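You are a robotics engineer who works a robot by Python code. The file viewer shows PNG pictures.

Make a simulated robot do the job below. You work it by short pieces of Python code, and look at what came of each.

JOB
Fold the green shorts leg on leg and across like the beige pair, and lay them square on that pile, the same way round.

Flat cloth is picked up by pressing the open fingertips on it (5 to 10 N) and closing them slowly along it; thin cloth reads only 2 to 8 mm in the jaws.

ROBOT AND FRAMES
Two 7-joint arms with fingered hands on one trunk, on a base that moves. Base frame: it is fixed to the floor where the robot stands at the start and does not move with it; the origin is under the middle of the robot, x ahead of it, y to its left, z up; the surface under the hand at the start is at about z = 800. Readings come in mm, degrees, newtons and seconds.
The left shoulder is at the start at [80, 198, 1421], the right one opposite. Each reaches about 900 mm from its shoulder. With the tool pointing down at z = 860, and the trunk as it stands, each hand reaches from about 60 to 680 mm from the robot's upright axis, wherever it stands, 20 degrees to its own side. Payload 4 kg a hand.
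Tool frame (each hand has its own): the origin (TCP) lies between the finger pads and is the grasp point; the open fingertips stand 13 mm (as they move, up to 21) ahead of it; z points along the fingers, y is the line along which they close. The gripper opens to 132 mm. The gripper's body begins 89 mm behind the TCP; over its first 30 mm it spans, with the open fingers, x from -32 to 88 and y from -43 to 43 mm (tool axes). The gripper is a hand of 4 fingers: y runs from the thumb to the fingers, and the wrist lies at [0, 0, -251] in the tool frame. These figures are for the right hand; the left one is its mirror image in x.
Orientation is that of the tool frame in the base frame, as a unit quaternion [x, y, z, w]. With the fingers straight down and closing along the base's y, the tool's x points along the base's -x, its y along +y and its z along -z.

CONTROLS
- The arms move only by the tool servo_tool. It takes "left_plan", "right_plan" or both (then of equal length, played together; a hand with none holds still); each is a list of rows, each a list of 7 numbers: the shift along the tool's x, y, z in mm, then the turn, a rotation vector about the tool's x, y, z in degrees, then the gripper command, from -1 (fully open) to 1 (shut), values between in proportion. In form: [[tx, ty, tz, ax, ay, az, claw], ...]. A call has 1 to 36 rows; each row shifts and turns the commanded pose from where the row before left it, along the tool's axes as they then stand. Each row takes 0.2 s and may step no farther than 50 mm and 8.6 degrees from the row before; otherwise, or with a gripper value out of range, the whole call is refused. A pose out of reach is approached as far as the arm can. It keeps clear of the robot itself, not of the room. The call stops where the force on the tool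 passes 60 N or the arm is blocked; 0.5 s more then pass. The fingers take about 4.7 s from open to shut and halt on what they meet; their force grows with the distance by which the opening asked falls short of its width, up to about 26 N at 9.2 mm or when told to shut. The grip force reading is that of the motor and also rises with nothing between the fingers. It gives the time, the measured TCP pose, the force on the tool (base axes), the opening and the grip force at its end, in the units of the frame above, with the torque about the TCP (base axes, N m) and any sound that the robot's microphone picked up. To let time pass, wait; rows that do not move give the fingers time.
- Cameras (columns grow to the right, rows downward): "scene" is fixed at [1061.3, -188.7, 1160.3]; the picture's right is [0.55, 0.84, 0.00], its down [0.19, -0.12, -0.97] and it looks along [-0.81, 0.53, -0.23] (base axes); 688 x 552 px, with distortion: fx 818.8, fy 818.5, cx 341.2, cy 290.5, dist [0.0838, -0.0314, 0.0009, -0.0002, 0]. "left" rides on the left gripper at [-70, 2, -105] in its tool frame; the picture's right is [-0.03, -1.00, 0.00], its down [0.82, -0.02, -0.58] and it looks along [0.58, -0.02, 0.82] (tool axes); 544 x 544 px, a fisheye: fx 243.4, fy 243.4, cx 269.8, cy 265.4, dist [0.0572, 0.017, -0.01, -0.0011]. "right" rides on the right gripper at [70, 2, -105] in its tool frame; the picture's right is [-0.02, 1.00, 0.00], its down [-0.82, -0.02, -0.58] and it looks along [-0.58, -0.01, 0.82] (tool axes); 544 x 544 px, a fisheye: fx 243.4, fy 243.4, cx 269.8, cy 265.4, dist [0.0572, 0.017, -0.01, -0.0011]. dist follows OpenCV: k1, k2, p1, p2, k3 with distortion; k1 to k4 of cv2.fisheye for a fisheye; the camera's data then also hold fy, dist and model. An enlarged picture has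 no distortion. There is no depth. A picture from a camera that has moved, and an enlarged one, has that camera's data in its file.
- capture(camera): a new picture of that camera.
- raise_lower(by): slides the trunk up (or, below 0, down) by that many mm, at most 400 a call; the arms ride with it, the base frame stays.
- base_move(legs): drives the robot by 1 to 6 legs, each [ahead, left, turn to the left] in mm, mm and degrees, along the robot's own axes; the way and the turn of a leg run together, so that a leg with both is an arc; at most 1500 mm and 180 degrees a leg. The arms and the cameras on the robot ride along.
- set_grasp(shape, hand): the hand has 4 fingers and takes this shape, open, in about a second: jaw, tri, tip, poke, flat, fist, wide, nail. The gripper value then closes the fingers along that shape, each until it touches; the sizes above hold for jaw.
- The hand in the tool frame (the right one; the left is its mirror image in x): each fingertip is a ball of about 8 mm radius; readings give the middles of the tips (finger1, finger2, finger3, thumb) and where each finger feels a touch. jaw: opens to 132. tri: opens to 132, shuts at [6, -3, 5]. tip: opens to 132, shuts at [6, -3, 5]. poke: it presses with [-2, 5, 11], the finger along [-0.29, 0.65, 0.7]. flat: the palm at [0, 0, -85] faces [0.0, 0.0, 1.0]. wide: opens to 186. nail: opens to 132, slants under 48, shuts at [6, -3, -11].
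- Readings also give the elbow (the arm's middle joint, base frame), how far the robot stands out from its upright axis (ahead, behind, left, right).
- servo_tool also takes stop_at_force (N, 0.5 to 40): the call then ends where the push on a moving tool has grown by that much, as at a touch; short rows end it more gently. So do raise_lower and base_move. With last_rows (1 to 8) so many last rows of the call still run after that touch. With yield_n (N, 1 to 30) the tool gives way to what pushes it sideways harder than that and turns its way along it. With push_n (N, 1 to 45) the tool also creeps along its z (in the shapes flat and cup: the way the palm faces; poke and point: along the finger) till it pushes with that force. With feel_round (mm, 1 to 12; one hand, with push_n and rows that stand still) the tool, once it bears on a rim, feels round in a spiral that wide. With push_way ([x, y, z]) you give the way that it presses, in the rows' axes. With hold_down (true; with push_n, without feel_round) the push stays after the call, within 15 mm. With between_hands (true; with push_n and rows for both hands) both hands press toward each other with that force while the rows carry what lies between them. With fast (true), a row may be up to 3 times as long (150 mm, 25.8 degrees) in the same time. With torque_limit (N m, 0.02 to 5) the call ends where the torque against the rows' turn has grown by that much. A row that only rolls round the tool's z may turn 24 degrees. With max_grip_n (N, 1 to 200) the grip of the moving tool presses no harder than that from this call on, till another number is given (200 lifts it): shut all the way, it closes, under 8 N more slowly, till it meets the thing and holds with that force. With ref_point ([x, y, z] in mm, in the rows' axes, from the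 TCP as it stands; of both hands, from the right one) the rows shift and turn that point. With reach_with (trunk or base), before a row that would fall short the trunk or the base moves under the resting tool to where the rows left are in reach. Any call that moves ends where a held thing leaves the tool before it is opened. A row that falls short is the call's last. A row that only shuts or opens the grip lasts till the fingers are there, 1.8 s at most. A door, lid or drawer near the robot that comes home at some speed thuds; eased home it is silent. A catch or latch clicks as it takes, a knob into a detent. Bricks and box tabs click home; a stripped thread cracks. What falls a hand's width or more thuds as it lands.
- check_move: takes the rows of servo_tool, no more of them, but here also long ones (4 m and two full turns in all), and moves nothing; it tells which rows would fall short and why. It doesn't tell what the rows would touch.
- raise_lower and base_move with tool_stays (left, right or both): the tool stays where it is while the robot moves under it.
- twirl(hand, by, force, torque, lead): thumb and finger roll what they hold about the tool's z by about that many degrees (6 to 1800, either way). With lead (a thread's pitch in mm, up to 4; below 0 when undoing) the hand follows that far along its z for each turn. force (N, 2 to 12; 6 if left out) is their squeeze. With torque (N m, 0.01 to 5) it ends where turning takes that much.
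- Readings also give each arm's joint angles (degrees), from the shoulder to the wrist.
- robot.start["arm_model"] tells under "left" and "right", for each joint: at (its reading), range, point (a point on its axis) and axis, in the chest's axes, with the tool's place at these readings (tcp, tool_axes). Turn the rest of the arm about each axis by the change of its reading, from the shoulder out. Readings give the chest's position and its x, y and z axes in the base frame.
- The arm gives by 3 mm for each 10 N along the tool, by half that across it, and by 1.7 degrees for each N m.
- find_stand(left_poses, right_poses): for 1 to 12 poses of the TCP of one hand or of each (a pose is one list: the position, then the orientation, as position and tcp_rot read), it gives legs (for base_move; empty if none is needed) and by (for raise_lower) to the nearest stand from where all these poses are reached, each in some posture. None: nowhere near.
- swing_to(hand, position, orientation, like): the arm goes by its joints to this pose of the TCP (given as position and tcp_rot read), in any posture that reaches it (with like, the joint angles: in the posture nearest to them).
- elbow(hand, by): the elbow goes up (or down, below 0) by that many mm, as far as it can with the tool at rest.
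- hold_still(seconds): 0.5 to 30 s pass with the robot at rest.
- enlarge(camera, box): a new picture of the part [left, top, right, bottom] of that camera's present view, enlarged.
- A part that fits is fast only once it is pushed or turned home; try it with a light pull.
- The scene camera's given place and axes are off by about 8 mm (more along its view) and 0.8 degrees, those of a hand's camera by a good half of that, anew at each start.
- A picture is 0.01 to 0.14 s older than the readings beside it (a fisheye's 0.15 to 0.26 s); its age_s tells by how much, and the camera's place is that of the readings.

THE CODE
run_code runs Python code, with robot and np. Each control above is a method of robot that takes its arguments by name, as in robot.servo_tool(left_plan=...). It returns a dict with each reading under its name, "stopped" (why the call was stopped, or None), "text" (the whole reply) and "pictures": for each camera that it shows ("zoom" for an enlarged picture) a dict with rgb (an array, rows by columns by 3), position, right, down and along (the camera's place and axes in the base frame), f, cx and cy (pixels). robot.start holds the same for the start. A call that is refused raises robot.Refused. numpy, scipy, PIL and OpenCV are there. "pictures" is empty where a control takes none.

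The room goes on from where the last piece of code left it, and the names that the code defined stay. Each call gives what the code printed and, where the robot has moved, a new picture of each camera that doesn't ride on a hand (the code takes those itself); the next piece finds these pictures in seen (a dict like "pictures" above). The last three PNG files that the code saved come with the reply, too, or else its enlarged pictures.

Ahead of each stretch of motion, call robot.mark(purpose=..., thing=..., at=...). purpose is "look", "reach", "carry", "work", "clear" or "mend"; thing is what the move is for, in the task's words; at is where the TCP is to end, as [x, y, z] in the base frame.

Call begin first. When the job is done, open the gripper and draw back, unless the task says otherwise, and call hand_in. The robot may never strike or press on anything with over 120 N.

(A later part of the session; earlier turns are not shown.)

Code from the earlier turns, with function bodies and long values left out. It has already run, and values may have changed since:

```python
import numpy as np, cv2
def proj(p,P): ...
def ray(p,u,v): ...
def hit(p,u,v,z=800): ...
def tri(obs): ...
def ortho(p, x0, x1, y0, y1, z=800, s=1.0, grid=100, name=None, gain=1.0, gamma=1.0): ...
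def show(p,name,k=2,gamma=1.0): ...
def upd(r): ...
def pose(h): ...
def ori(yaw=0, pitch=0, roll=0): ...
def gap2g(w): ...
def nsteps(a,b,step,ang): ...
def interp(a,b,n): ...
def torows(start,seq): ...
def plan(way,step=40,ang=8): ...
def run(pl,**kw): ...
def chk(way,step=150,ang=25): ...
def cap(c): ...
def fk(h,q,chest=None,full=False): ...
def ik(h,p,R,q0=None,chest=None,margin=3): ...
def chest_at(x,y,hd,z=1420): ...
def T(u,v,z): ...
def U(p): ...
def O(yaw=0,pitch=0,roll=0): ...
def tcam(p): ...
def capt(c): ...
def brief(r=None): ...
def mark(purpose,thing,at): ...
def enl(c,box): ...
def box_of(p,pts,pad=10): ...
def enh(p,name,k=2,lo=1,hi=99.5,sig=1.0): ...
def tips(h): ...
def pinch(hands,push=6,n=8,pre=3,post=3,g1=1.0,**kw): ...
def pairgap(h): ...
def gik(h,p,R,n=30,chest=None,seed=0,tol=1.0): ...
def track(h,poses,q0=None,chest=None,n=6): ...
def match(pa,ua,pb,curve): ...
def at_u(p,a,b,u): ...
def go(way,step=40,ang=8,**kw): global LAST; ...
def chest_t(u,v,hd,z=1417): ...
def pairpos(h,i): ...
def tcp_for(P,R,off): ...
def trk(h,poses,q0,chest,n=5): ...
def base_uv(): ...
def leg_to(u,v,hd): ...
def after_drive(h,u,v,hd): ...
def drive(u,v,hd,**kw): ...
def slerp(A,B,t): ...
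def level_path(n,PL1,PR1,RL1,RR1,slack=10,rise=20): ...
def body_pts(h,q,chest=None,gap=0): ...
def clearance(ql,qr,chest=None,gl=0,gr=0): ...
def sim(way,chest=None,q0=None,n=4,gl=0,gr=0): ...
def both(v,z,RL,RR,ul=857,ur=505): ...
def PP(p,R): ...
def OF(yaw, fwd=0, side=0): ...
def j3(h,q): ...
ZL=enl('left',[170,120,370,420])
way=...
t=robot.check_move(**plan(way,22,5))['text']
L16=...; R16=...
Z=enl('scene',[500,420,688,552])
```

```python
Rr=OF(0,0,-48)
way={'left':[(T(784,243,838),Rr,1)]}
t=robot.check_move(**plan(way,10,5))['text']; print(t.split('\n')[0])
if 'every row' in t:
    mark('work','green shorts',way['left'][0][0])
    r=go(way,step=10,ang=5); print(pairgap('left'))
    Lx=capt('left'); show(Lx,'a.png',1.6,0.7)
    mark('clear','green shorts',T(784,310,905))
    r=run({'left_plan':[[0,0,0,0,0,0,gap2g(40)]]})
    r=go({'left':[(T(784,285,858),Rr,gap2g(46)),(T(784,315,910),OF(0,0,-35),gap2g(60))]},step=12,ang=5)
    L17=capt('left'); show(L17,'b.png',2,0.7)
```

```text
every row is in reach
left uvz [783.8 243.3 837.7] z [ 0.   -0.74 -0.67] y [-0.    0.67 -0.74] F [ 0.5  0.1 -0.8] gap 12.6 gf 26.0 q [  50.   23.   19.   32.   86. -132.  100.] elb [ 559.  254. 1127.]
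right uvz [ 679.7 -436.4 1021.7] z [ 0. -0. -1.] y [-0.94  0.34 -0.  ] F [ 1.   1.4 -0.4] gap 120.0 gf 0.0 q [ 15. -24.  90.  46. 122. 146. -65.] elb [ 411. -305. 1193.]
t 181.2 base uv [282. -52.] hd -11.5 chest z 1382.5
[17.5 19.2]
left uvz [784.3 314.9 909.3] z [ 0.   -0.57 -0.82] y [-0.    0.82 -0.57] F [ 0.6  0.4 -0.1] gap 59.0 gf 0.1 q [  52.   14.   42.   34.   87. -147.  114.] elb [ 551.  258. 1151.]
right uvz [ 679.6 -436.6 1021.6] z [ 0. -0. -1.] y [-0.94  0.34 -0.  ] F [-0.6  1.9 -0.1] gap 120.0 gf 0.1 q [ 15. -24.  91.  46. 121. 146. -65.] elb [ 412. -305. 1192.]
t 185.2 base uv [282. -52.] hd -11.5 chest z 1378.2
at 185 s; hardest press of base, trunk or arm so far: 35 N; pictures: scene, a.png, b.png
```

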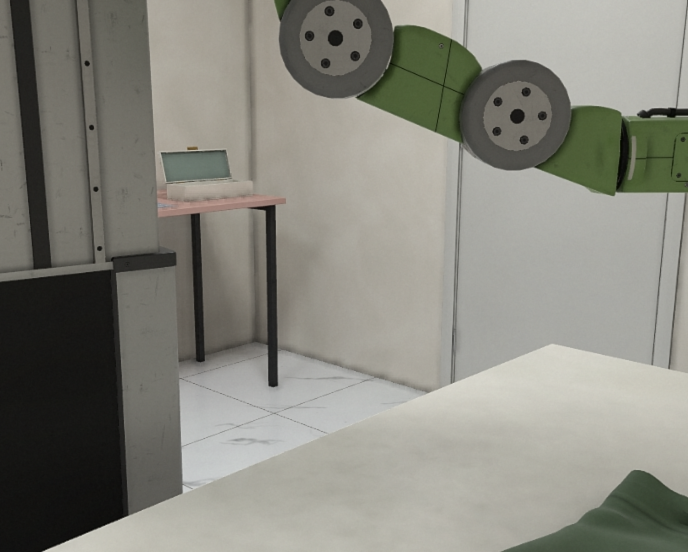

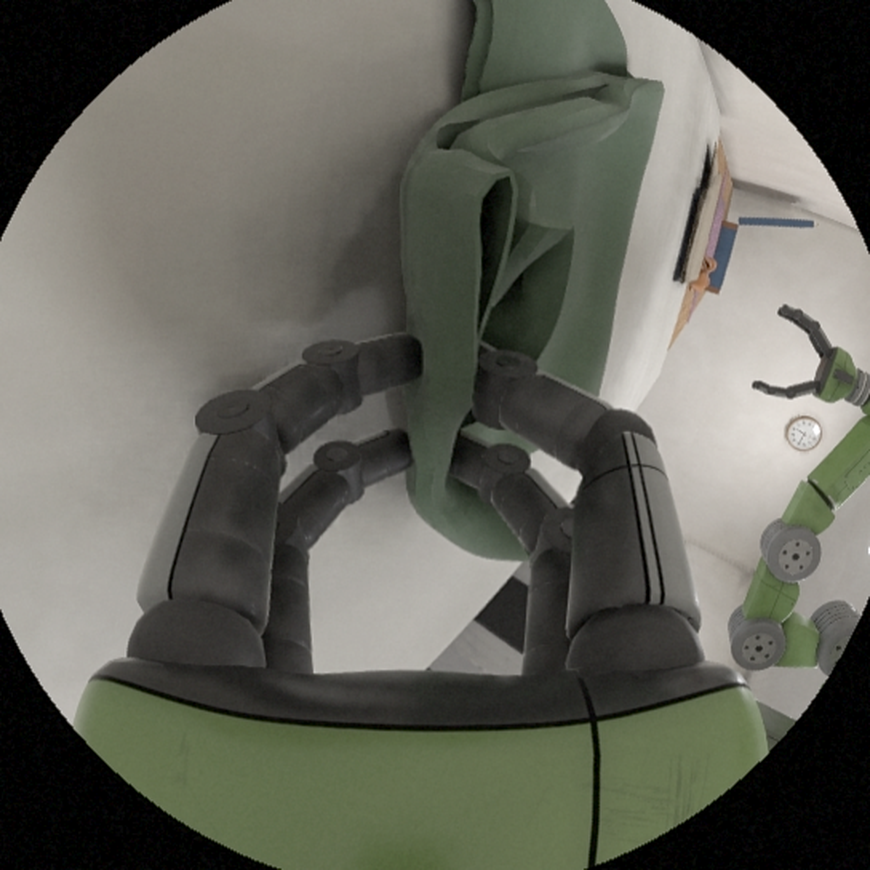

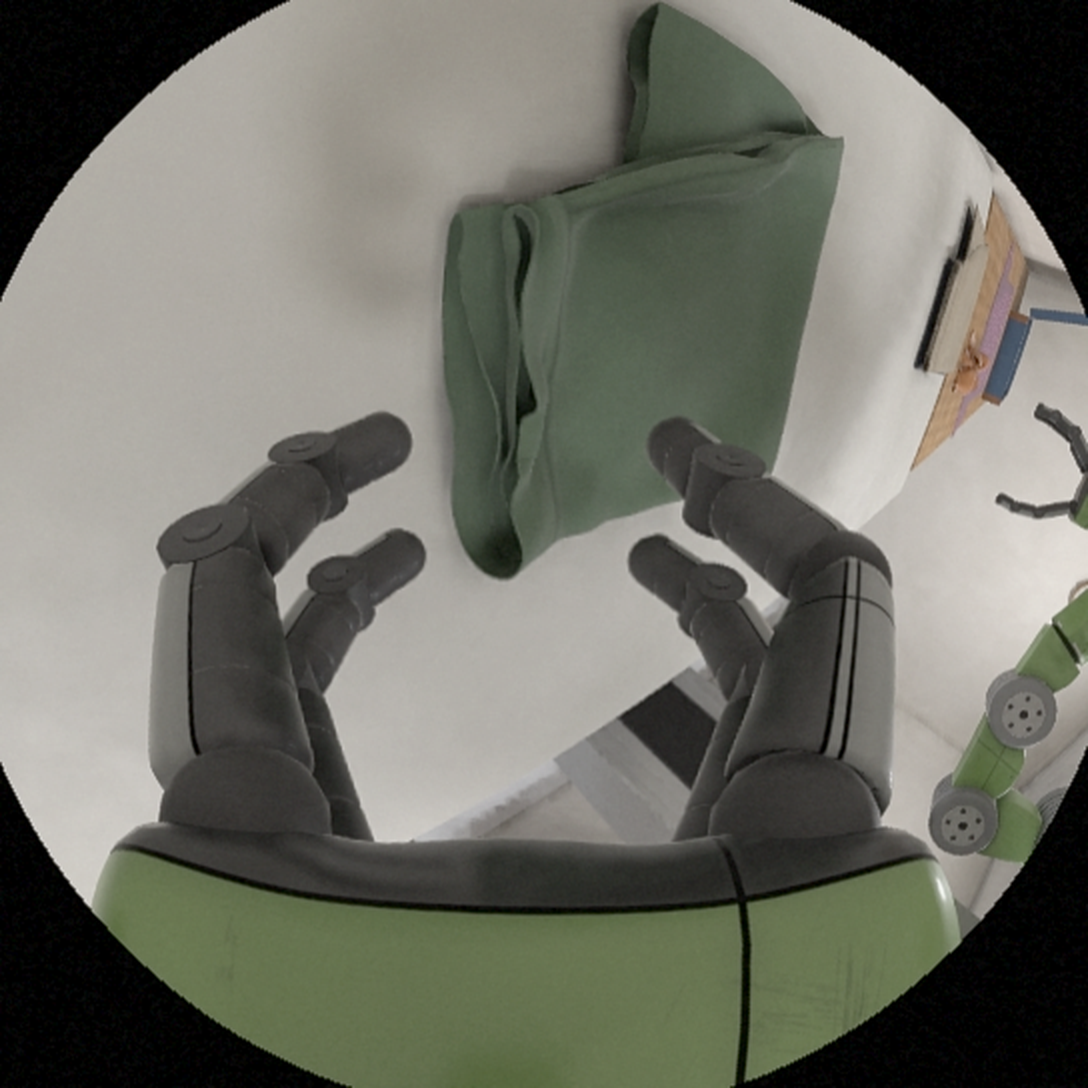

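```python
way={'left':[(T(800,250,985),OF(0,8,-15),gap2g(90)),(T(830,130,1040),OF(0,14,0),gap2g(110))]}
t=robot.check_move(**plan(way,28,6))['text']; print(t.split('\n')[0])
if 'every row' in t:
    mark('reach','green shorts',way['left'][-1][0])
    r=go(way,step=28,ang=6)
    L18=capt('left'); 
    b=box_of(L18,[[660,-10,810],[660,300,810],[1000,-10,810],[1000,300,810]],0)
    ZL18=enl('left',b); enh(ZL18,'a.png',2)
    ortho(ZL18,640,1020,-60,340,z=818,s=2.5,grid=20,name='b.png',gain=1.4)
```

```text
every row is in reach
left uvz [ 829.3  129.2 1040.8] z [ 0.24  0.   -0.97] y [0. 1. 0.] F [ 1.2 -0.3 -0.3] gap 108.8 gf 0.2 q [  12.  -21.   72.   73.   56. -142.  145.] elb [ 493.  127. 1145.]
right uvz [ 679.6 -437.3 1021.3] z [ 0. -0. -1.] y [-0.94  0.34 -0.  ] F [-0.7  1.2  2.1] gap 120.0 gf 0.1 q [ 15. -24.  91.  46. 121. 146. -65.] elb [ 412. -305. 1192.]
t 187.6 base uv [282. -52.] hd -11.5 chest z 1378.5
at 188 s; hardest press of base, trunk or arm so far: 35 N; pictures: scene, a.png, b.png
```

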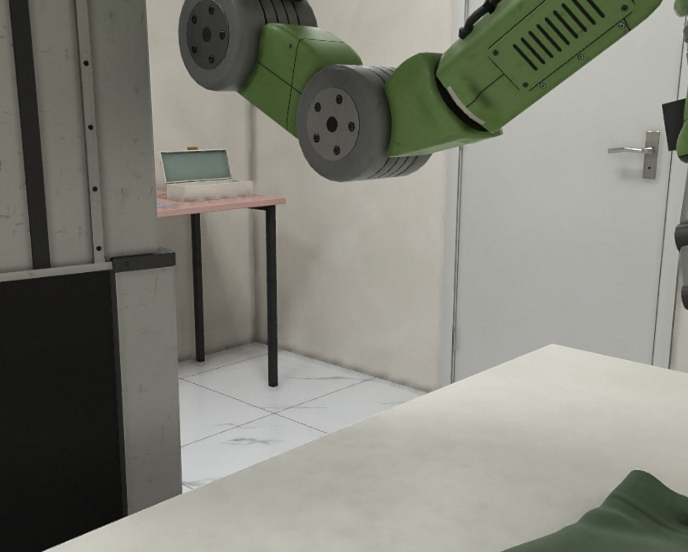

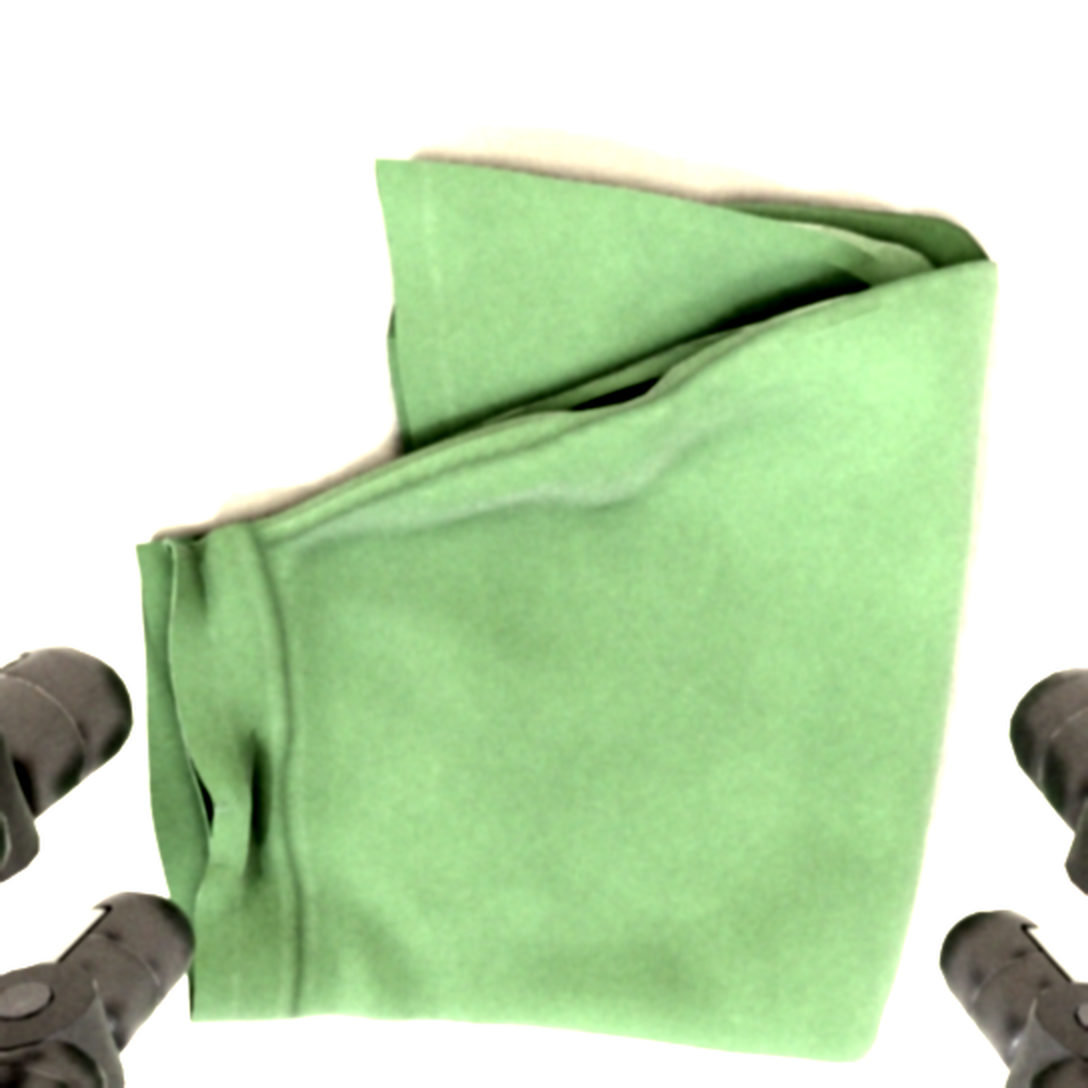

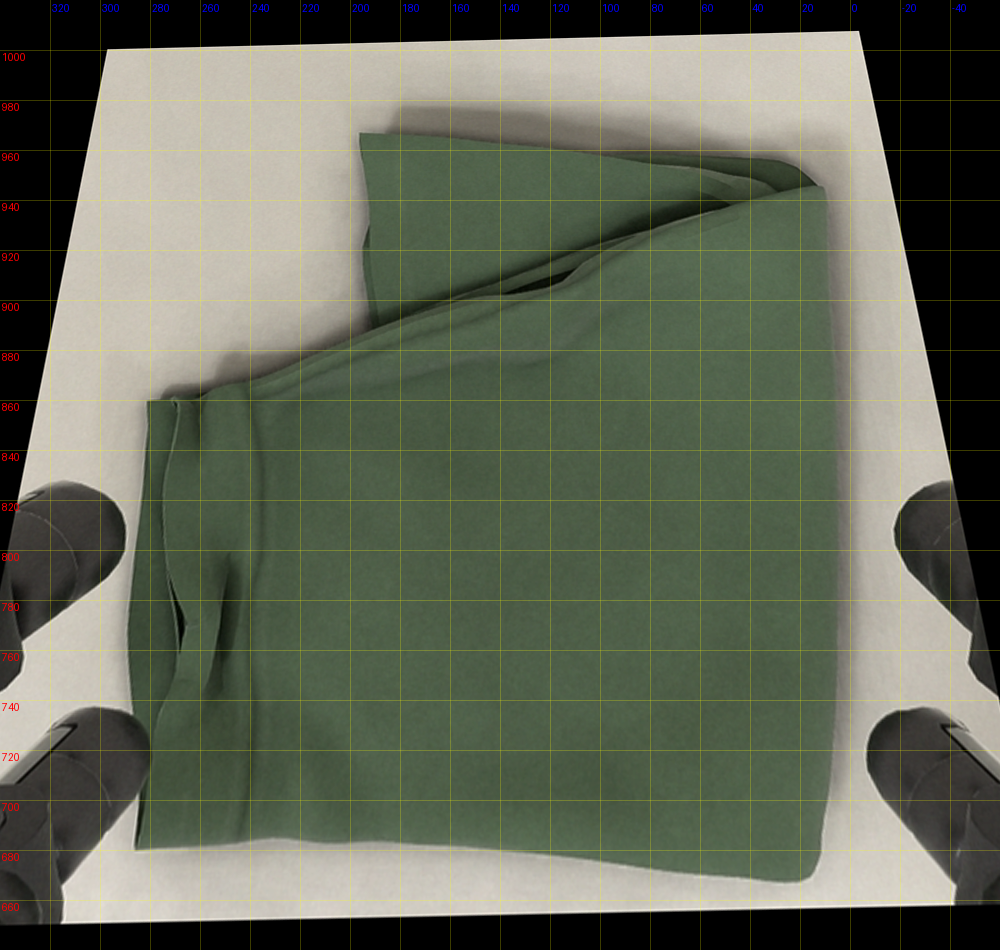

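```python
def best_ik(h,p,R,ch,q0):
    q,e,a=ik(h,p,R,q0,ch)
    if e>1 or a>1:
        for dq in ([0,20,-30,10,0,0,0],[0,-20,30,-10,0,0,0]):
            q2,e2,a2=ik(h,p,R,np.array(q0)+dq,ch)
            if e2+3*a2<e+3*a: q,e,a=q2,e2,a2
    return q,e,a
qL0=[-10,10,40,50,35,-110,140]; qR0=[-10,-10,50,60,140,120,50]
def ev(base,cfgs):
    ch=chest_t(*base); out=[]
    for (pl,ol,pr,or_) in cfgs:
        ql,el,al=best_ik('left',T(*pl),OF(*ol),ch,qL0); qr,er,ar=best_ik('right',T(*pr),OF(*or_),ch,qR0)
        out.append((ql.astype(int).tolist(),el,al,qr.astype(int).tolist(),er,ar,clearance(ql,qr,ch,30,30)))
    return out
print('PINCH')
for base in [(290,280,-40,1340),(290,230,-30,1340),(300,250,-35,1340),(300,200,-20,1340)]:
    print(base)
    for o in ev(base,[((908,28,815),(0,0,0),(708,28,815),(0,0,8)),((908,60,1090),(0,0,0),(708,60,1090),(0,0,25))]): print('   ',o)
print('PILE')
for base in [(300,-490,-35,1340),(310,-490,-25,1320),(300,-500,-40,1300)]:
    print(base)
    for o in ev(base,[((950,-540,1085),(-5,0,0),(750,-525,1085),(-5,0,30)),((945,-660,965),(-5,0,0),(745,-645,965),(-5,0,25)),((935,-770,850),(-5,0,0),(735,-755,850),(-5,0,15))]): print('   ',o)
```

```text
PINCH
(290, 280, -40, 1340)
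    ([1, 36, 30, 10, 27, -92, 156], 0.0, 0.0, [-30, 14, 33, 45, 150, 115, 43], 0.0, 0.0, (59, 17, 20))
    ([5, 23, 82, 5, 49, -132, 169], 11.1, 7.2, [-26, 15, 80, 18, 136, 161, 16], 0.0, 0.0, (81, 14, 23))
(290, 230, -30, 1340)
    ([-6, 39, 17, 26, 30, -99, 157], 0.0, 0.0, [-27, 1, 42, 52, 149, 117, 48], 0.0, 0.0, (50, 16, 19))
    ([-3, 27, 77, 5, 50, -134, 169], 8.5, 5.3, [-22, -1, 92, 25, 137, 161, 23], 0.9, 0.1, (66, 14, 23))
(300, 250, -35, 1340)
    ([-3, 31, 27, 25, 31, -100, 159], 0.0, 0.0, [-29, 3, 41, 50, 149, 117, 45], 0.0, 0.0, (54, 16, 20))
    ([1, 20, 85, 5, 50, -133, 169], 10.4, 6.8, [-24, 3, 91, 21, 136, 161, 20], 0.0, 0.0, (77, 14, 23))
(300, 200, -20, 1340)
    ([-15, 45, 12, 22, 28, -94, 154], 0.0, 0.0, [-21, -10, 43, 65, 146, 122, 50], 0.0, 0.0, (51, 16, 19))
    ([-12, 32, 71, 5, 50, -134, 169], 6.8, 4.1, [-15, -18, 92, 49, 139, 161, 30], 14.1, 4.3, (66, 14, 23))
PILE
(300, -490, -35, 1340)
    ([16, 17, 83, 14, 63, -151, 167], 0.0, 0.0, [-40, 18, 57, 47, 149, 153, 52], 0.0, 0.0, (13, 14, 23))
    ([4, 25, 51, 27, 47, -129, 163], 0.0, 0.0, [-29, 12, 46, 51, 150, 144, 41], 0.0, 0.0, (63, 14, 23))
    ([-6, 68, -12, 19, 26, -89, 152], 1.8, 0.6, [-21, 14, 37, 45, 152, 123, 40], 0.0, 0.0, (69, 17, 20))
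(310, -490, -25, 1320)
    ([3, 27, 78, 9, 62, -150, 169], 0.0, 0.0, [-32, 4, 75, 45, 144, 159, 50], 0.0, 0.0, (20, 14, 23))
    ([-8, 36, 51, 11, 42, -121, 160], 0.0, 0.0, [-19, -3, 66, 51, 146, 150, 38], 0.0, 0.0, (69, 14, 23))
    ([-17, 70, -12, 19, 26, -88, 153], 10.3, 3.4, [-10, 0, 48, 54, 146, 133, 34], 0.0, 0.0, (74, 17, 20))
(300, -500, -40, 1300)
    ([23, 19, 92, 5, 68, -157, 169], 3.7, 0.4, [-46, 27, 55, 42, 145, 157, 50], 0.0, 0.0, (-3, 14, 23))
    ([10, 19, 66, 22, 51, -136, 166], 0.0, 0.0, [-35, 19, 46, 49, 145, 151, 38], 0.0, 0.0, (37, 14, 23))
    ([0, 41, 34, 10, 32, -102, 156], 0.0, 0.0, [-27, 16, 42, 40, 150, 127, 39], 0.0, 0.0, (64, 17, 20))
at 188 s; hardest press of base, trunk or arm so far: 35 N; pictures: none, as the robot has not moved
```

```python
for z in (1378,1345):
    print('PINCH',z)
    for o in ev((330,250,-24,z),[((908,28,812),(0,0,0),(708,28,812),(0,0,6)),((908,90,950),(-4,0,0),(708,90,950),(0,0,15)),((908,170,1085),(-8,0,0),(708,170,1085),(-3,0,25))]): print('   ',o)
    print('PILE',z)
    for o in ev((330,-490,-24,z),[((950,-560,1085),(-8,0,0),(750,-545,1085),(-5,0,25)),((945,-660,965),(-5,0,5),(745,-645,965),(-5,0,25)),((935,-772,848),(-5,0,5),(735,-757,848),(-5,0,22))]): print('   ',o)
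```

```text
PINCH 1378
    ([-17, 57, -7, 20, 24, -82, 154], 0.0, 0.0, [-19, -10, 39, 64, 148, 114, 47], 0.0, 0.0, (58, 17, 19))
    ([-12, 16, 59, 19, 39, -117, 161], 0.0, 0.0, [-22, -21, 67, 62, 143, 138, 40], 0.0, 0.0, (71, 17, 20))
    ([-4, 7, 86, 18, 58, -146, 168], 0.0, 0.0, [-28, -20, 85, 57, 138, 160, 41], 0.0, 0.0, (41, 14, 23))
PILE 1378
    ([-1, 18, 71, 24, 60, -148, 167], 0.0, 0.0, [-31, -6, 74, 53, 141, 156, 49], 0.0, 0.0, (20, 14, 23))
    ([-12, 35, 34, 27, 39, -124, 164], 0.0, 0.0, [-18, -7, 55, 62, 150, 143, 42], 0.0, 0.0, (63, 14, 23))
    ([-21, 65, -12, 19, 20, -81, 154], 22.8, 7.2, [-4, 3, 31, 60, 156, 127, 33], 0.0, 0.0, (71, 23, 23))
PINCH 1345
    ([-17, 42, 19, 15, 27, -91, 158], 0.0, 0.0, [-19, -13, 45, 66, 144, 121, 44], 0.0, 0.0, (54, 16, 19))
    ([-12, 16, 67, 14, 41, -120, 163], 0.0, 0.0, [-22, -21, 72, 62, 137, 146, 35], 0.0, 0.0, (71, 17, 20))
    ([-4, 11, 92, 9, 59, -147, 169], 1.0, 0.2, [-28, -21, 92, 53, 138, 161, 41], 4.4, 1.4, (41, 14, 23))
PILE 1345
    ([-1, 21, 77, 14, 61, -149, 168], 0.0, 0.0, [-31, -5, 81, 47, 137, 161, 45], 0.0, 0.0, (16, 14, 23))
    ([-12, 35, 45, 18, 40, -125, 164], 0.0, 0.0, [-18, -10, 66, 56, 148, 147, 40], 0.0, 0.0, (62, 14, 23))
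    ([-21, 68, -12, 19, 22, -87, 156], 16.6, 5.5, [-4, -2, 42, 57, 153, 132, 31], 0.0, 0.0, (80, 23, 23))
at 188 s; hardest press of base, trunk or arm so far: 35 N; pictures: none, as the robot has not moved
```

```python
mark('reach','green shorts',after_drive('right',328,268,-28))
r=drive(328,268,-28)
r=upd(robot.raise_lower(by=-25)); brief(r)
way={'left':[(T(905,110,960),OF(-4,5),gap2g(70)),(T(908,28,880),OF(0,0),gap2g(58))],
     'right':[(T(660,-60,950),OF(25,0,4),gap2g(80)),(T(708,28,880),OF(0,0,6),gap2g(58))]}
for i in (1,2):
    q=sim({h:way[h][:i] for h in way},gl=70,gr=70); print(j3('left',q['left']),j3('right',q['right']))
print(robot.check_move(**plan(way,25,7))['text'].split('\n')[0])
```

```text
left uvz [ 902.   282.9 1040.3] z [ 0.23 -0.07 -0.97] y [ 0.28  0.96 -0.  ] F [ 1.8  0.1 -0.3] gap 108.8 gf 0.0 q [  12.  -21.   72.   73.   56. -142.  145.] elb [ 579.  375. 1144.]
right uvz [ 599.6 -218.7 1022. ] z [-0. -0. -1.] y [-0.81  0.59 -0.  ] F [0.4 2.3 0.8] gap 120.0 gf 0.1 q [ 15. -24.  91.  46. 121. 146. -65.] elb [ 379.  -18. 1192.]
t 190.4 base uv [325. 261.] hd -27.9 chest z 1378.5
left uvz [ 901.2  281.8 1016.4] z [ 0.23 -0.07 -0.97] y [0.28 0.96 0.  ] F [ 0.  -0.8 -0.5] gap 108.8 gf 0.0 q [  12.  -21.   72.   73.   56. -142.  145.] elb [ 579.  375. 1120.]
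right uvz [ 599.2 -219.9  997.2] z [ 0. -0. -1.] y [-0.81  0.59 -0.  ] F [-0.7 -0.   0. ] gap 120.0 gf 0.0 q [ 15. -24.  90.  46. 121. 146. -65.] elb [ 379.  -18. 1168.]
t 191.4 base uv [326. 260.] hd -27.9 chest z 1354.6
0 {'left': ([-9, 5, 67, 33, 41, -125, 166], (0, 0)), 'right': ([-8, -30, 84, 53, 129, 141, -8], (0, 0))} clear (161, 24, 24)
(array([  93.,  194., -167.]), array([ 262.,  168., -184.])) (array([  -5., -210., -145.]), array([ 151., -188., -215.]))
0 {'left': ([-9, 5, 67, 33, 41, -125, 166], (0, 0)), 'right': ([-8, -30, 84, 53, 129, 141, -8], (0, 0))} clear (161, 24, 24)
1 {'left': ([-14, 31, 36, 20, 34, -106, 165], (0, 0)), 'right': ([-21, -13, 54, 63, 137, 133, 36], (0, 0))} clear (53, 16, 20)
(array([ 162.,  176., -143.]), array([ 326.,  135., -176.])) (array([  43., -212., -164.]), array([ 172., -163., -266.]))
every row is in reach
at 191 s; hardest press of base, trunk or arm so far: 35 N; pictures: scene
```

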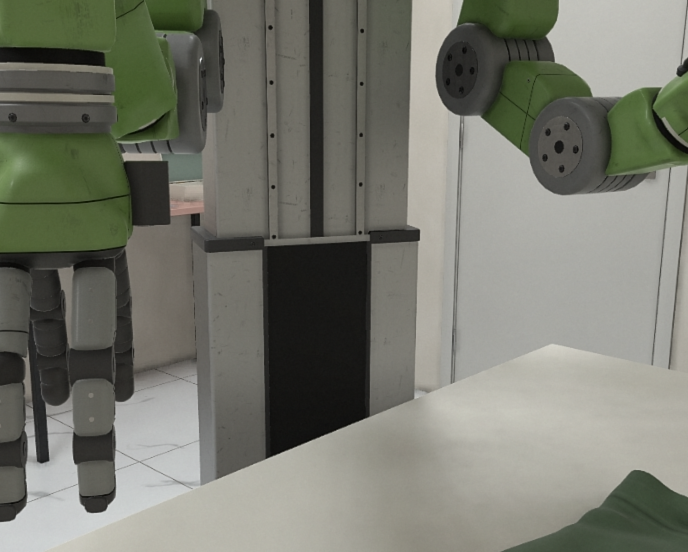

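```python
mark('reach','green shorts',way['left'][-1][0])
r=go(way,step=[28,18],ang=7)
L19=capt('left'); R19=capt('right')
ZL=enl('left',[150,60,390,300]); ZR=enl('right',[150,60,390,300])
ortho(ZL,830,990,-50,110,z=820,s=5,grid=20,name='a.png',gain=1.5)
ortho(ZR,630,790,-50,110,z=820,s=5,grid=20,name='b.png',gain=1.5)
show(L19,'c.png',1.8,0.7)
```

```text
left uvz [908.8  28.2 879.4] z [ 0.  0. -1.] y [-0.  1.  0.] F [ 0.7 -0.7 -0.7] gap 57.0 gf 0.1 q [ -14.   30.   35.   25.   35. -110.  167.] elb [ 678.  232. 1167.]
right uvz [708.3  27.7 878.7] z [-0.    0.1  -0.99] y [-0.    0.99  0.1 ] F [-0.2  1.   0.1] gap 57.5 gf 0.1 q [-21. -14.  56.  62. 137. 133.  36.] elb [ 404.   39. 1088.]
t 194.8 base uv [326. 260.] hd -27.9 chest z 1350.4
at 195 s; hardest press of base, trunk or arm so far: 35 N; pictures: scene, a.png, b.png, c.png
```

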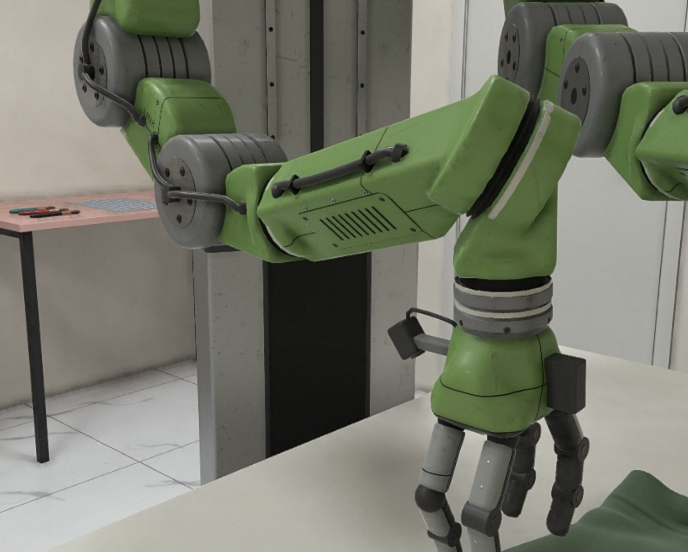

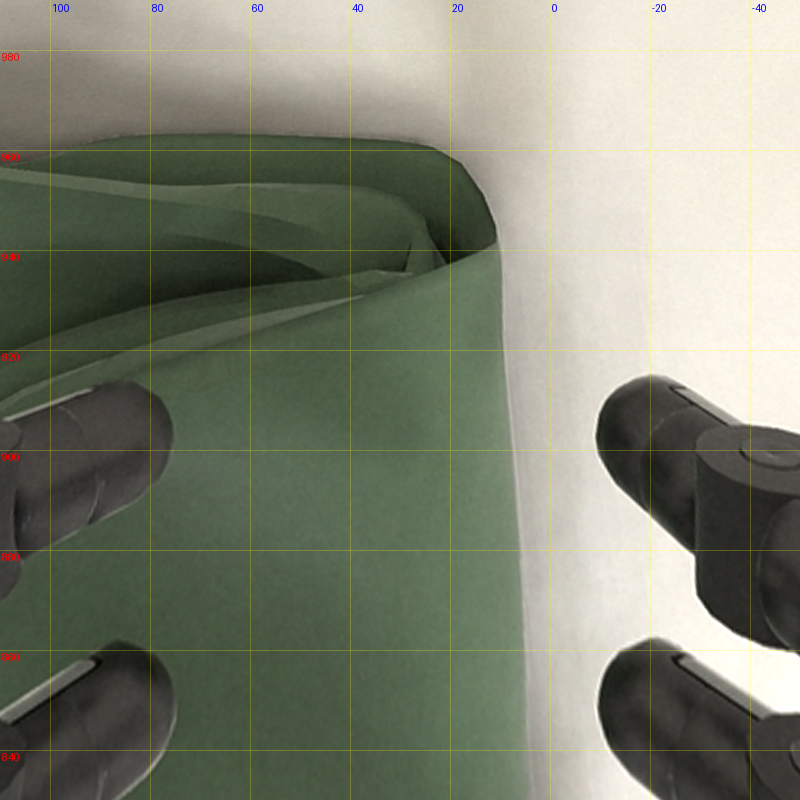

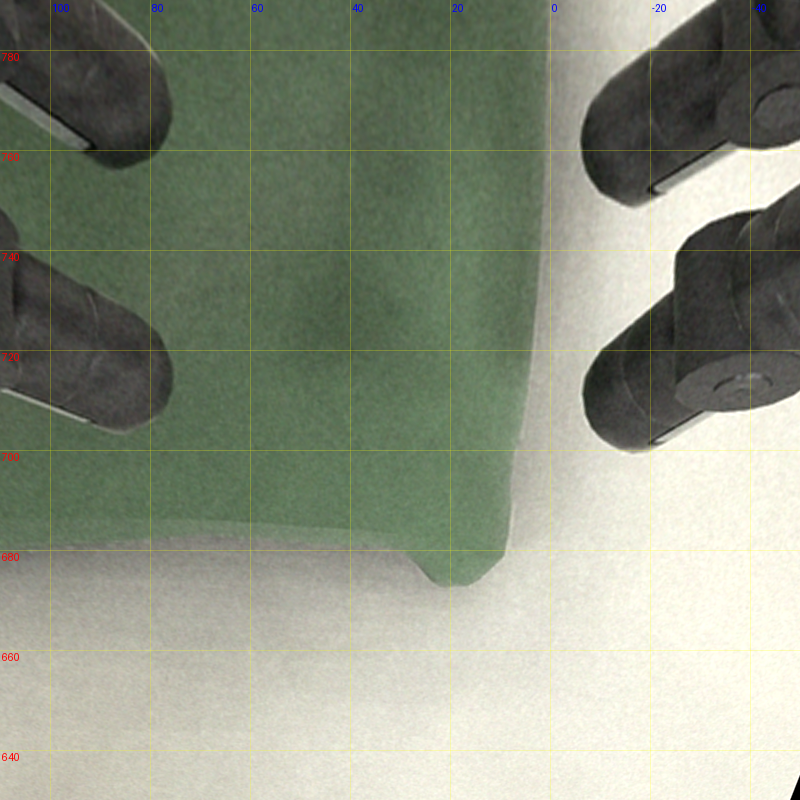

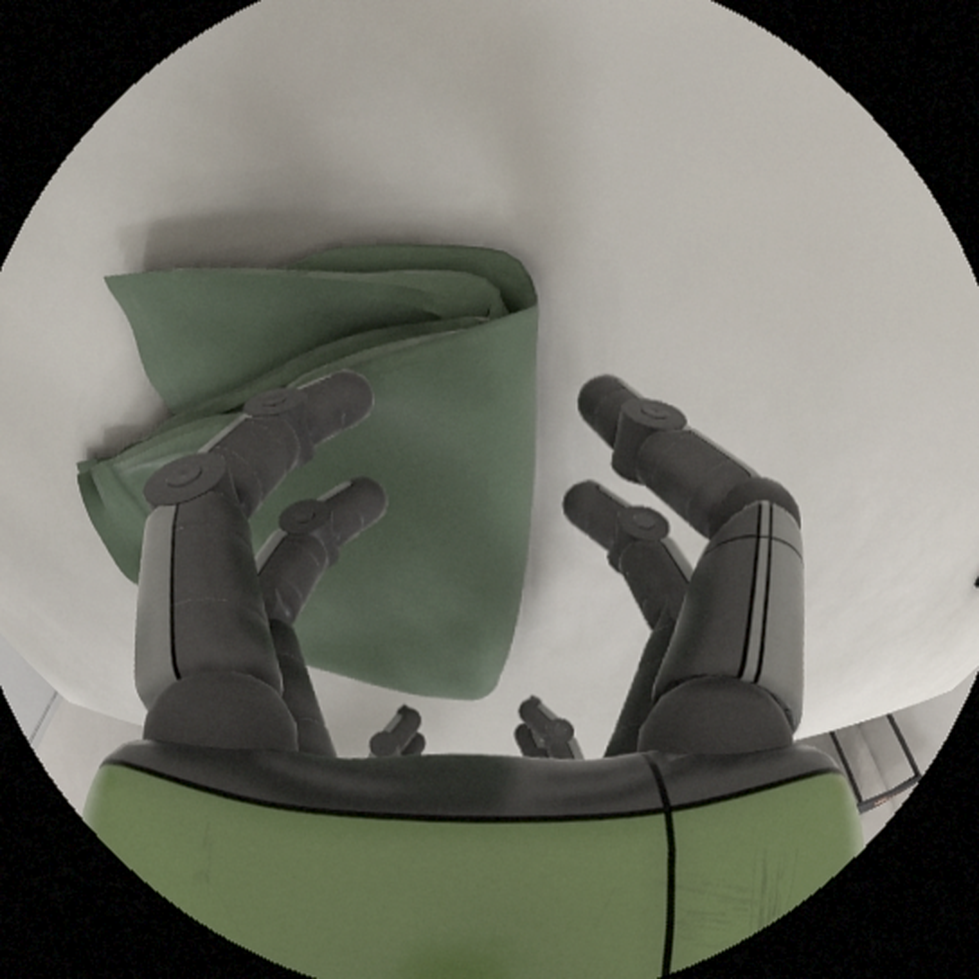

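```python
g=gap2g(54)
way={'left':[(T(906,26,850),OF(1,0,4),g),(T(906,26,824),OF(1,0,6),g)],'right':[(T(710,23,850),OF(-2,0,6),g),(T(710,23,824),OF(-2,0,6),g)]}
sim(way,gl=54,gr=54)
t=robot.check_move(**plan({h:way[h]+[(way[h][-1][0]-[0,0,14],None,None)] for h in way},[14,7,7],5))['text']; print(t.split('\n')[0])
if 'every row' in t:
    mark('reach','green shorts',way['left'][-1][0])
    r=go(way,step=[14,7],ang=5)
    if not r['stopped']:
        mark('work','green shorts',way['left'][-1][0])
        r=pinch(['left','right'],push=7,pre=5,n=10,post=2); print(pairgap('left'),pairgap('right'))
        ZL=enl('left',[150,100,390,340]); ZR=enl('right',[150,100,390,340]); show(ZL,'a.png',2,0.6); show(ZR,'b.png',2,0.6)
```

```text
0 {'left': ([-15, 39, 24, 19, 29, -103, 166], (0, 0)), 'right': ([-20, -13, 53, 59, 142, 126, 42], (0, 0))} clear (45, 16, 20)
1 {'left': ([-16, 49, 11, 15, 24, -95, 164], (0, 0)), 'right': ([-20, -12, 50, 57, 145, 119, 45], (0, 0))} clear (44, 16, 19)
every row is in reach
left uvz [906.3  25.8 823.6] z [-0.   0.1 -1. ] y [-0.02  0.99  0.1 ] F [ 0.6 -1.4  0.3] gap 53.7 gf 0.1 q [-16.  48.  12.  17.  25. -96. 165.] elb [ 697.  201. 1183.]
right uvz [709.6  23.4 823.9] z [ 0.01  0.11 -0.99] y [0.04 0.99 0.11] F [0.2 2.1 2.9] gap 53.0 gf 0.1 q [-20. -10.  46.  62. 145. 121.  44.] elb [ 401.   38. 1070.]
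t 197.4 base uv [325. 261.] hd -27.9 chest z 1350.4
left uvz [907.1  25.3 818.7] z [ 0.    0.1  -0.99] y [-0.02  0.99  0.1 ] F [-0.  -2.8  6.5] gap 17.7 gf 26.2 q [-16.  52.   7.  16.  24. -93. 164.] elb [ 701.  197. 1188.]
right uvz [710.5  24.2 818.5] z [ 0.    0.11 -0.99] y [0.04 0.99 0.11] F [-0.1  2.8  7.2] gap 15.5 gf 25.2 q [-20. -10.  45.  61. 145. 120.  44.] elb [ 403.   37. 1069.]
t 202.5 base uv [326. 260.] hd -27.9 chest z 1350.4
left [[-18.1, 10.0, 2.6], [17.4, 9.0, 0.4], [18.0, -10.7, 3.3], [-18.9, -11.4, 3.2]] {}
right [[17.9, 9.7, 2.0], [-18.6, 9.7, 2.2], [-17.1, -9.8, 2.8], [19.0, -11.1, 3.4]] {}
[21.4 19.7] [20.8 19.5]
at 202 s; hardest press of base, trunk or arm so far: 35 N; pictures: scene, a.png, b.png
```

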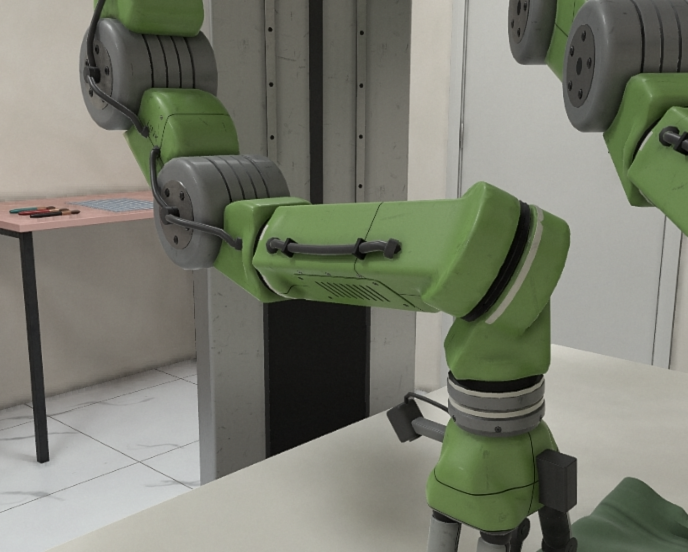

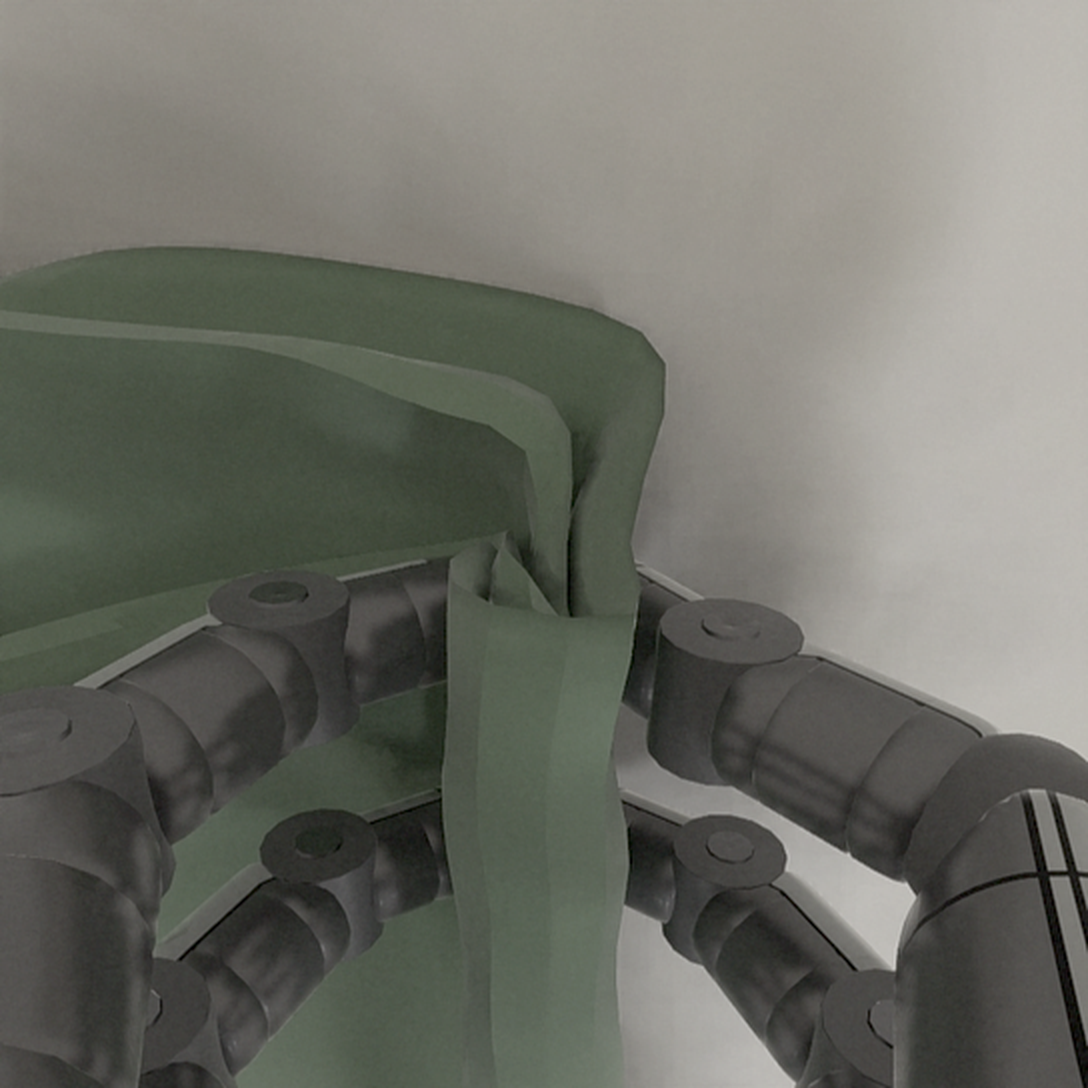

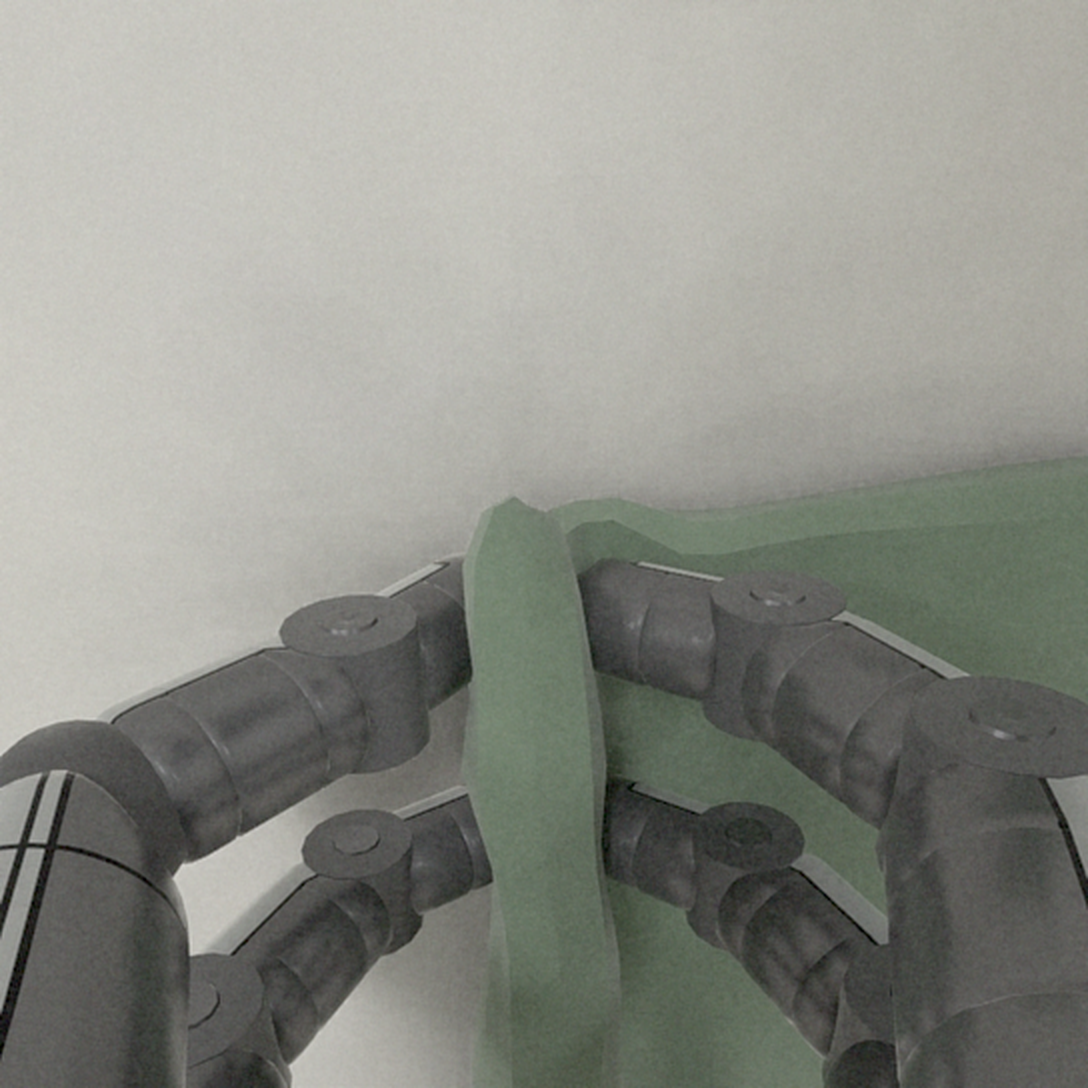

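```python
way={'left':[(T(907,30,850),OF(0,0,6),1),(T(907,85,955),OF(-5,0,3),1),(T(907,160,1080),OF(-10,3,0),1)],
     'right':[(T(710,29,850),OF(-2,0,8),1),(T(710,85,955),OF(-3,0,16),1),(T(710,160,1080),OF(-4,3,26),1)]}
sim(way)
t=robot.check_move(**plan(way,[10,20,20],5))['text']; print(t.split('\n')[0])
if 'every row' in t:
    mark('carry','green shorts',way['left'][-1][0])
    r=go(way,step=[10,20,20],ang=5); print(pairgap('left'),pairgap('right'))
    L20=capt('left'); R20=capt('right'); show(L20,'a.png',2,0.7); show(R20,'b.png',2,0.7)
```

```text
0 {'left': ([-16, 43, 16, 25, 29, -106, 167], (0, 0)), 'right': ([-20, -10, 48, 64, 142, 128, 40], (0, 0))} clear (42, 16, 19)
1 {'left': ([-10, 18, 57, 25, 44, -129, 169], (0, 0)), 'right': ([-23, -14, 66, 62, 136, 150, 34], (0, 0))} clear (50, 16, 20)
2 {'left': ([-3, 5, 91, 19, 58, -147, 169], (0, 0)), 'right': ([-28, -18, 88, 53, 139, 160, 38], (0, 0))} clear (43, 14, 23)
every row is in reach
left uvz [ 906.2  161.5 1076.3] z [ 0.05  0.   -1.  ] y [0.17 0.98 0.01] F [ 0.5 -1.  -2.3] gap 16.3 gf 25.4 q [  -3.    3.   91.   21.   58. -147.  169.] elb [ 640.  311. 1234.]
right uvz [ 710.6  161.7 1075.8] z [ 0.04  0.44 -0.9 ] y [0.05 0.9  0.44] F [-0.5  1.9 -1.6] gap 14.5 gf 25.8 q [-28. -17.  83.  59. 134. 165.  34.] elb [ 426.   51. 1158.]
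t 207.0 base uv [325. 261.] hd -27.9 chest z 1354.0
[20.2 19.7] [20.2 19.9]
at 208 s; hardest press of base, trunk or arm so far: 35 N; pictures: scene, a.png, b.png
```

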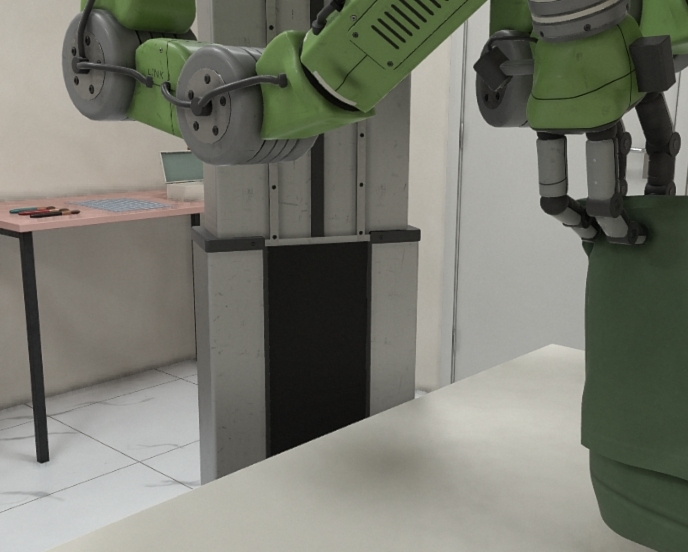

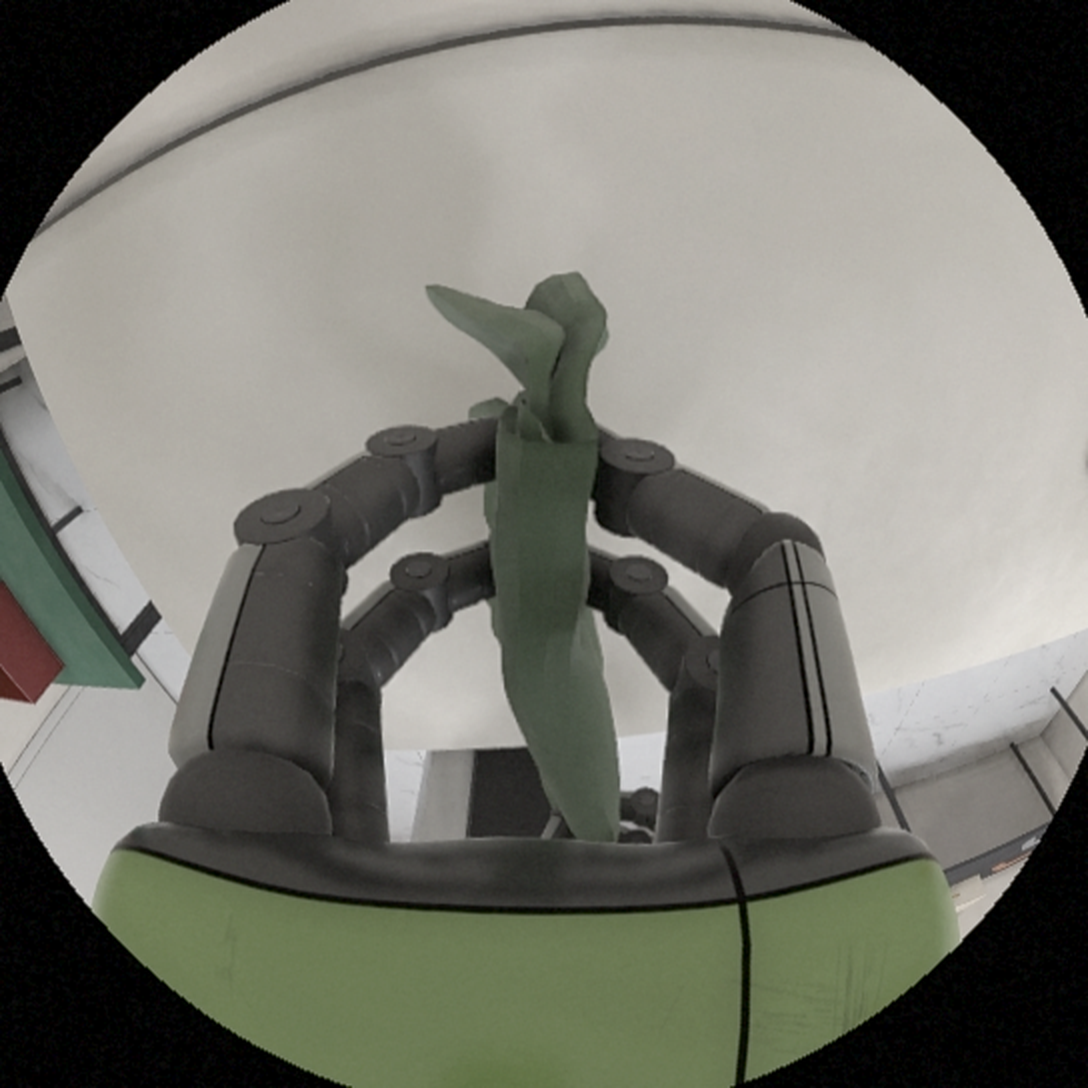

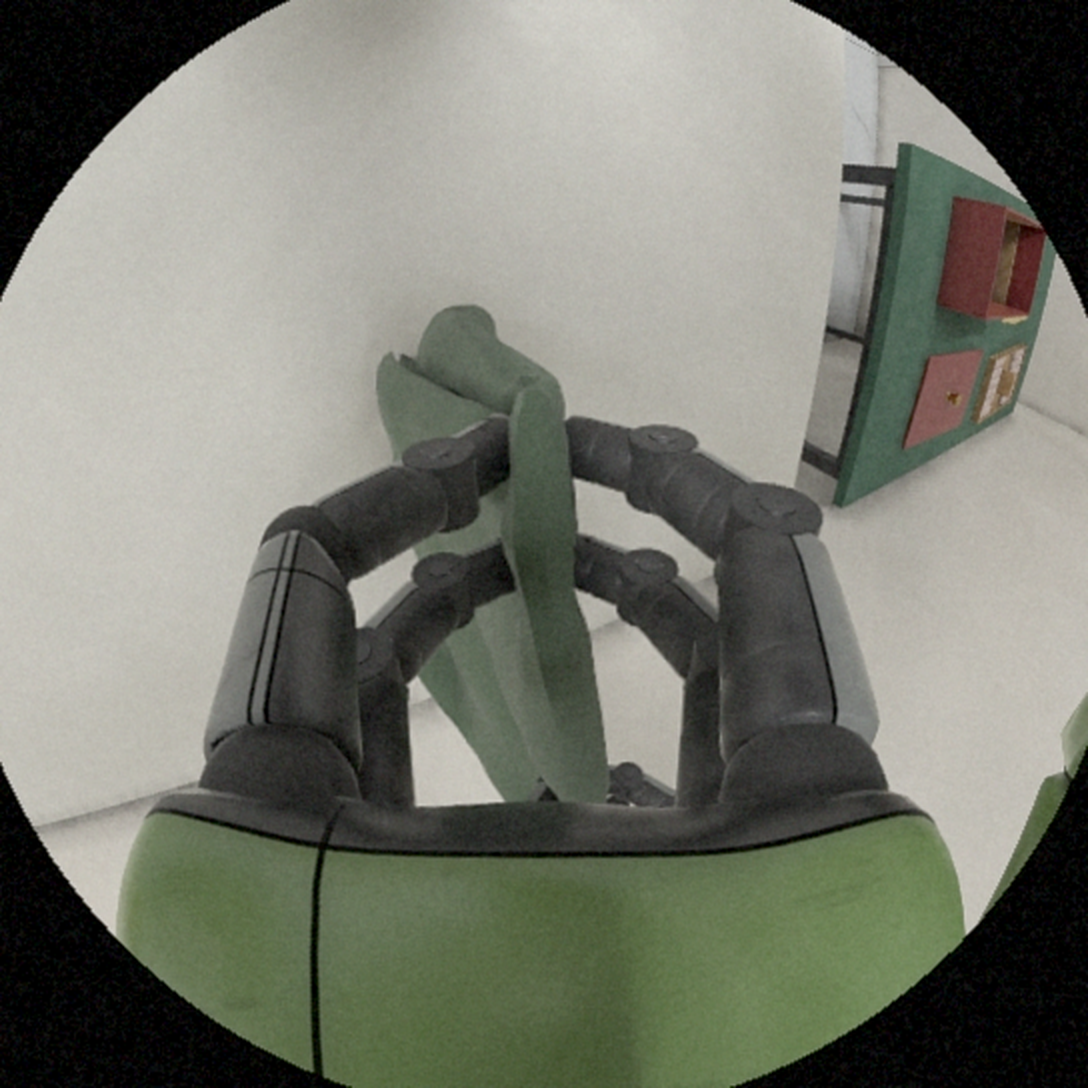

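```python
Z=enl('left',[200,115,330,245]); enh(Z,'a.png',2); Zk=Z
Z=enl('scene',[540,380,688,552]); show(Z,'b.png',1.6,0.6); Zk2=Z
Z=enl('right',[180,280,330,410]); enh(Z,'c.png',2)
```

```text
at 211 s; hardest press of base, trunk or arm so far: 35 N; pictures: a.png, b.png, c.png
```

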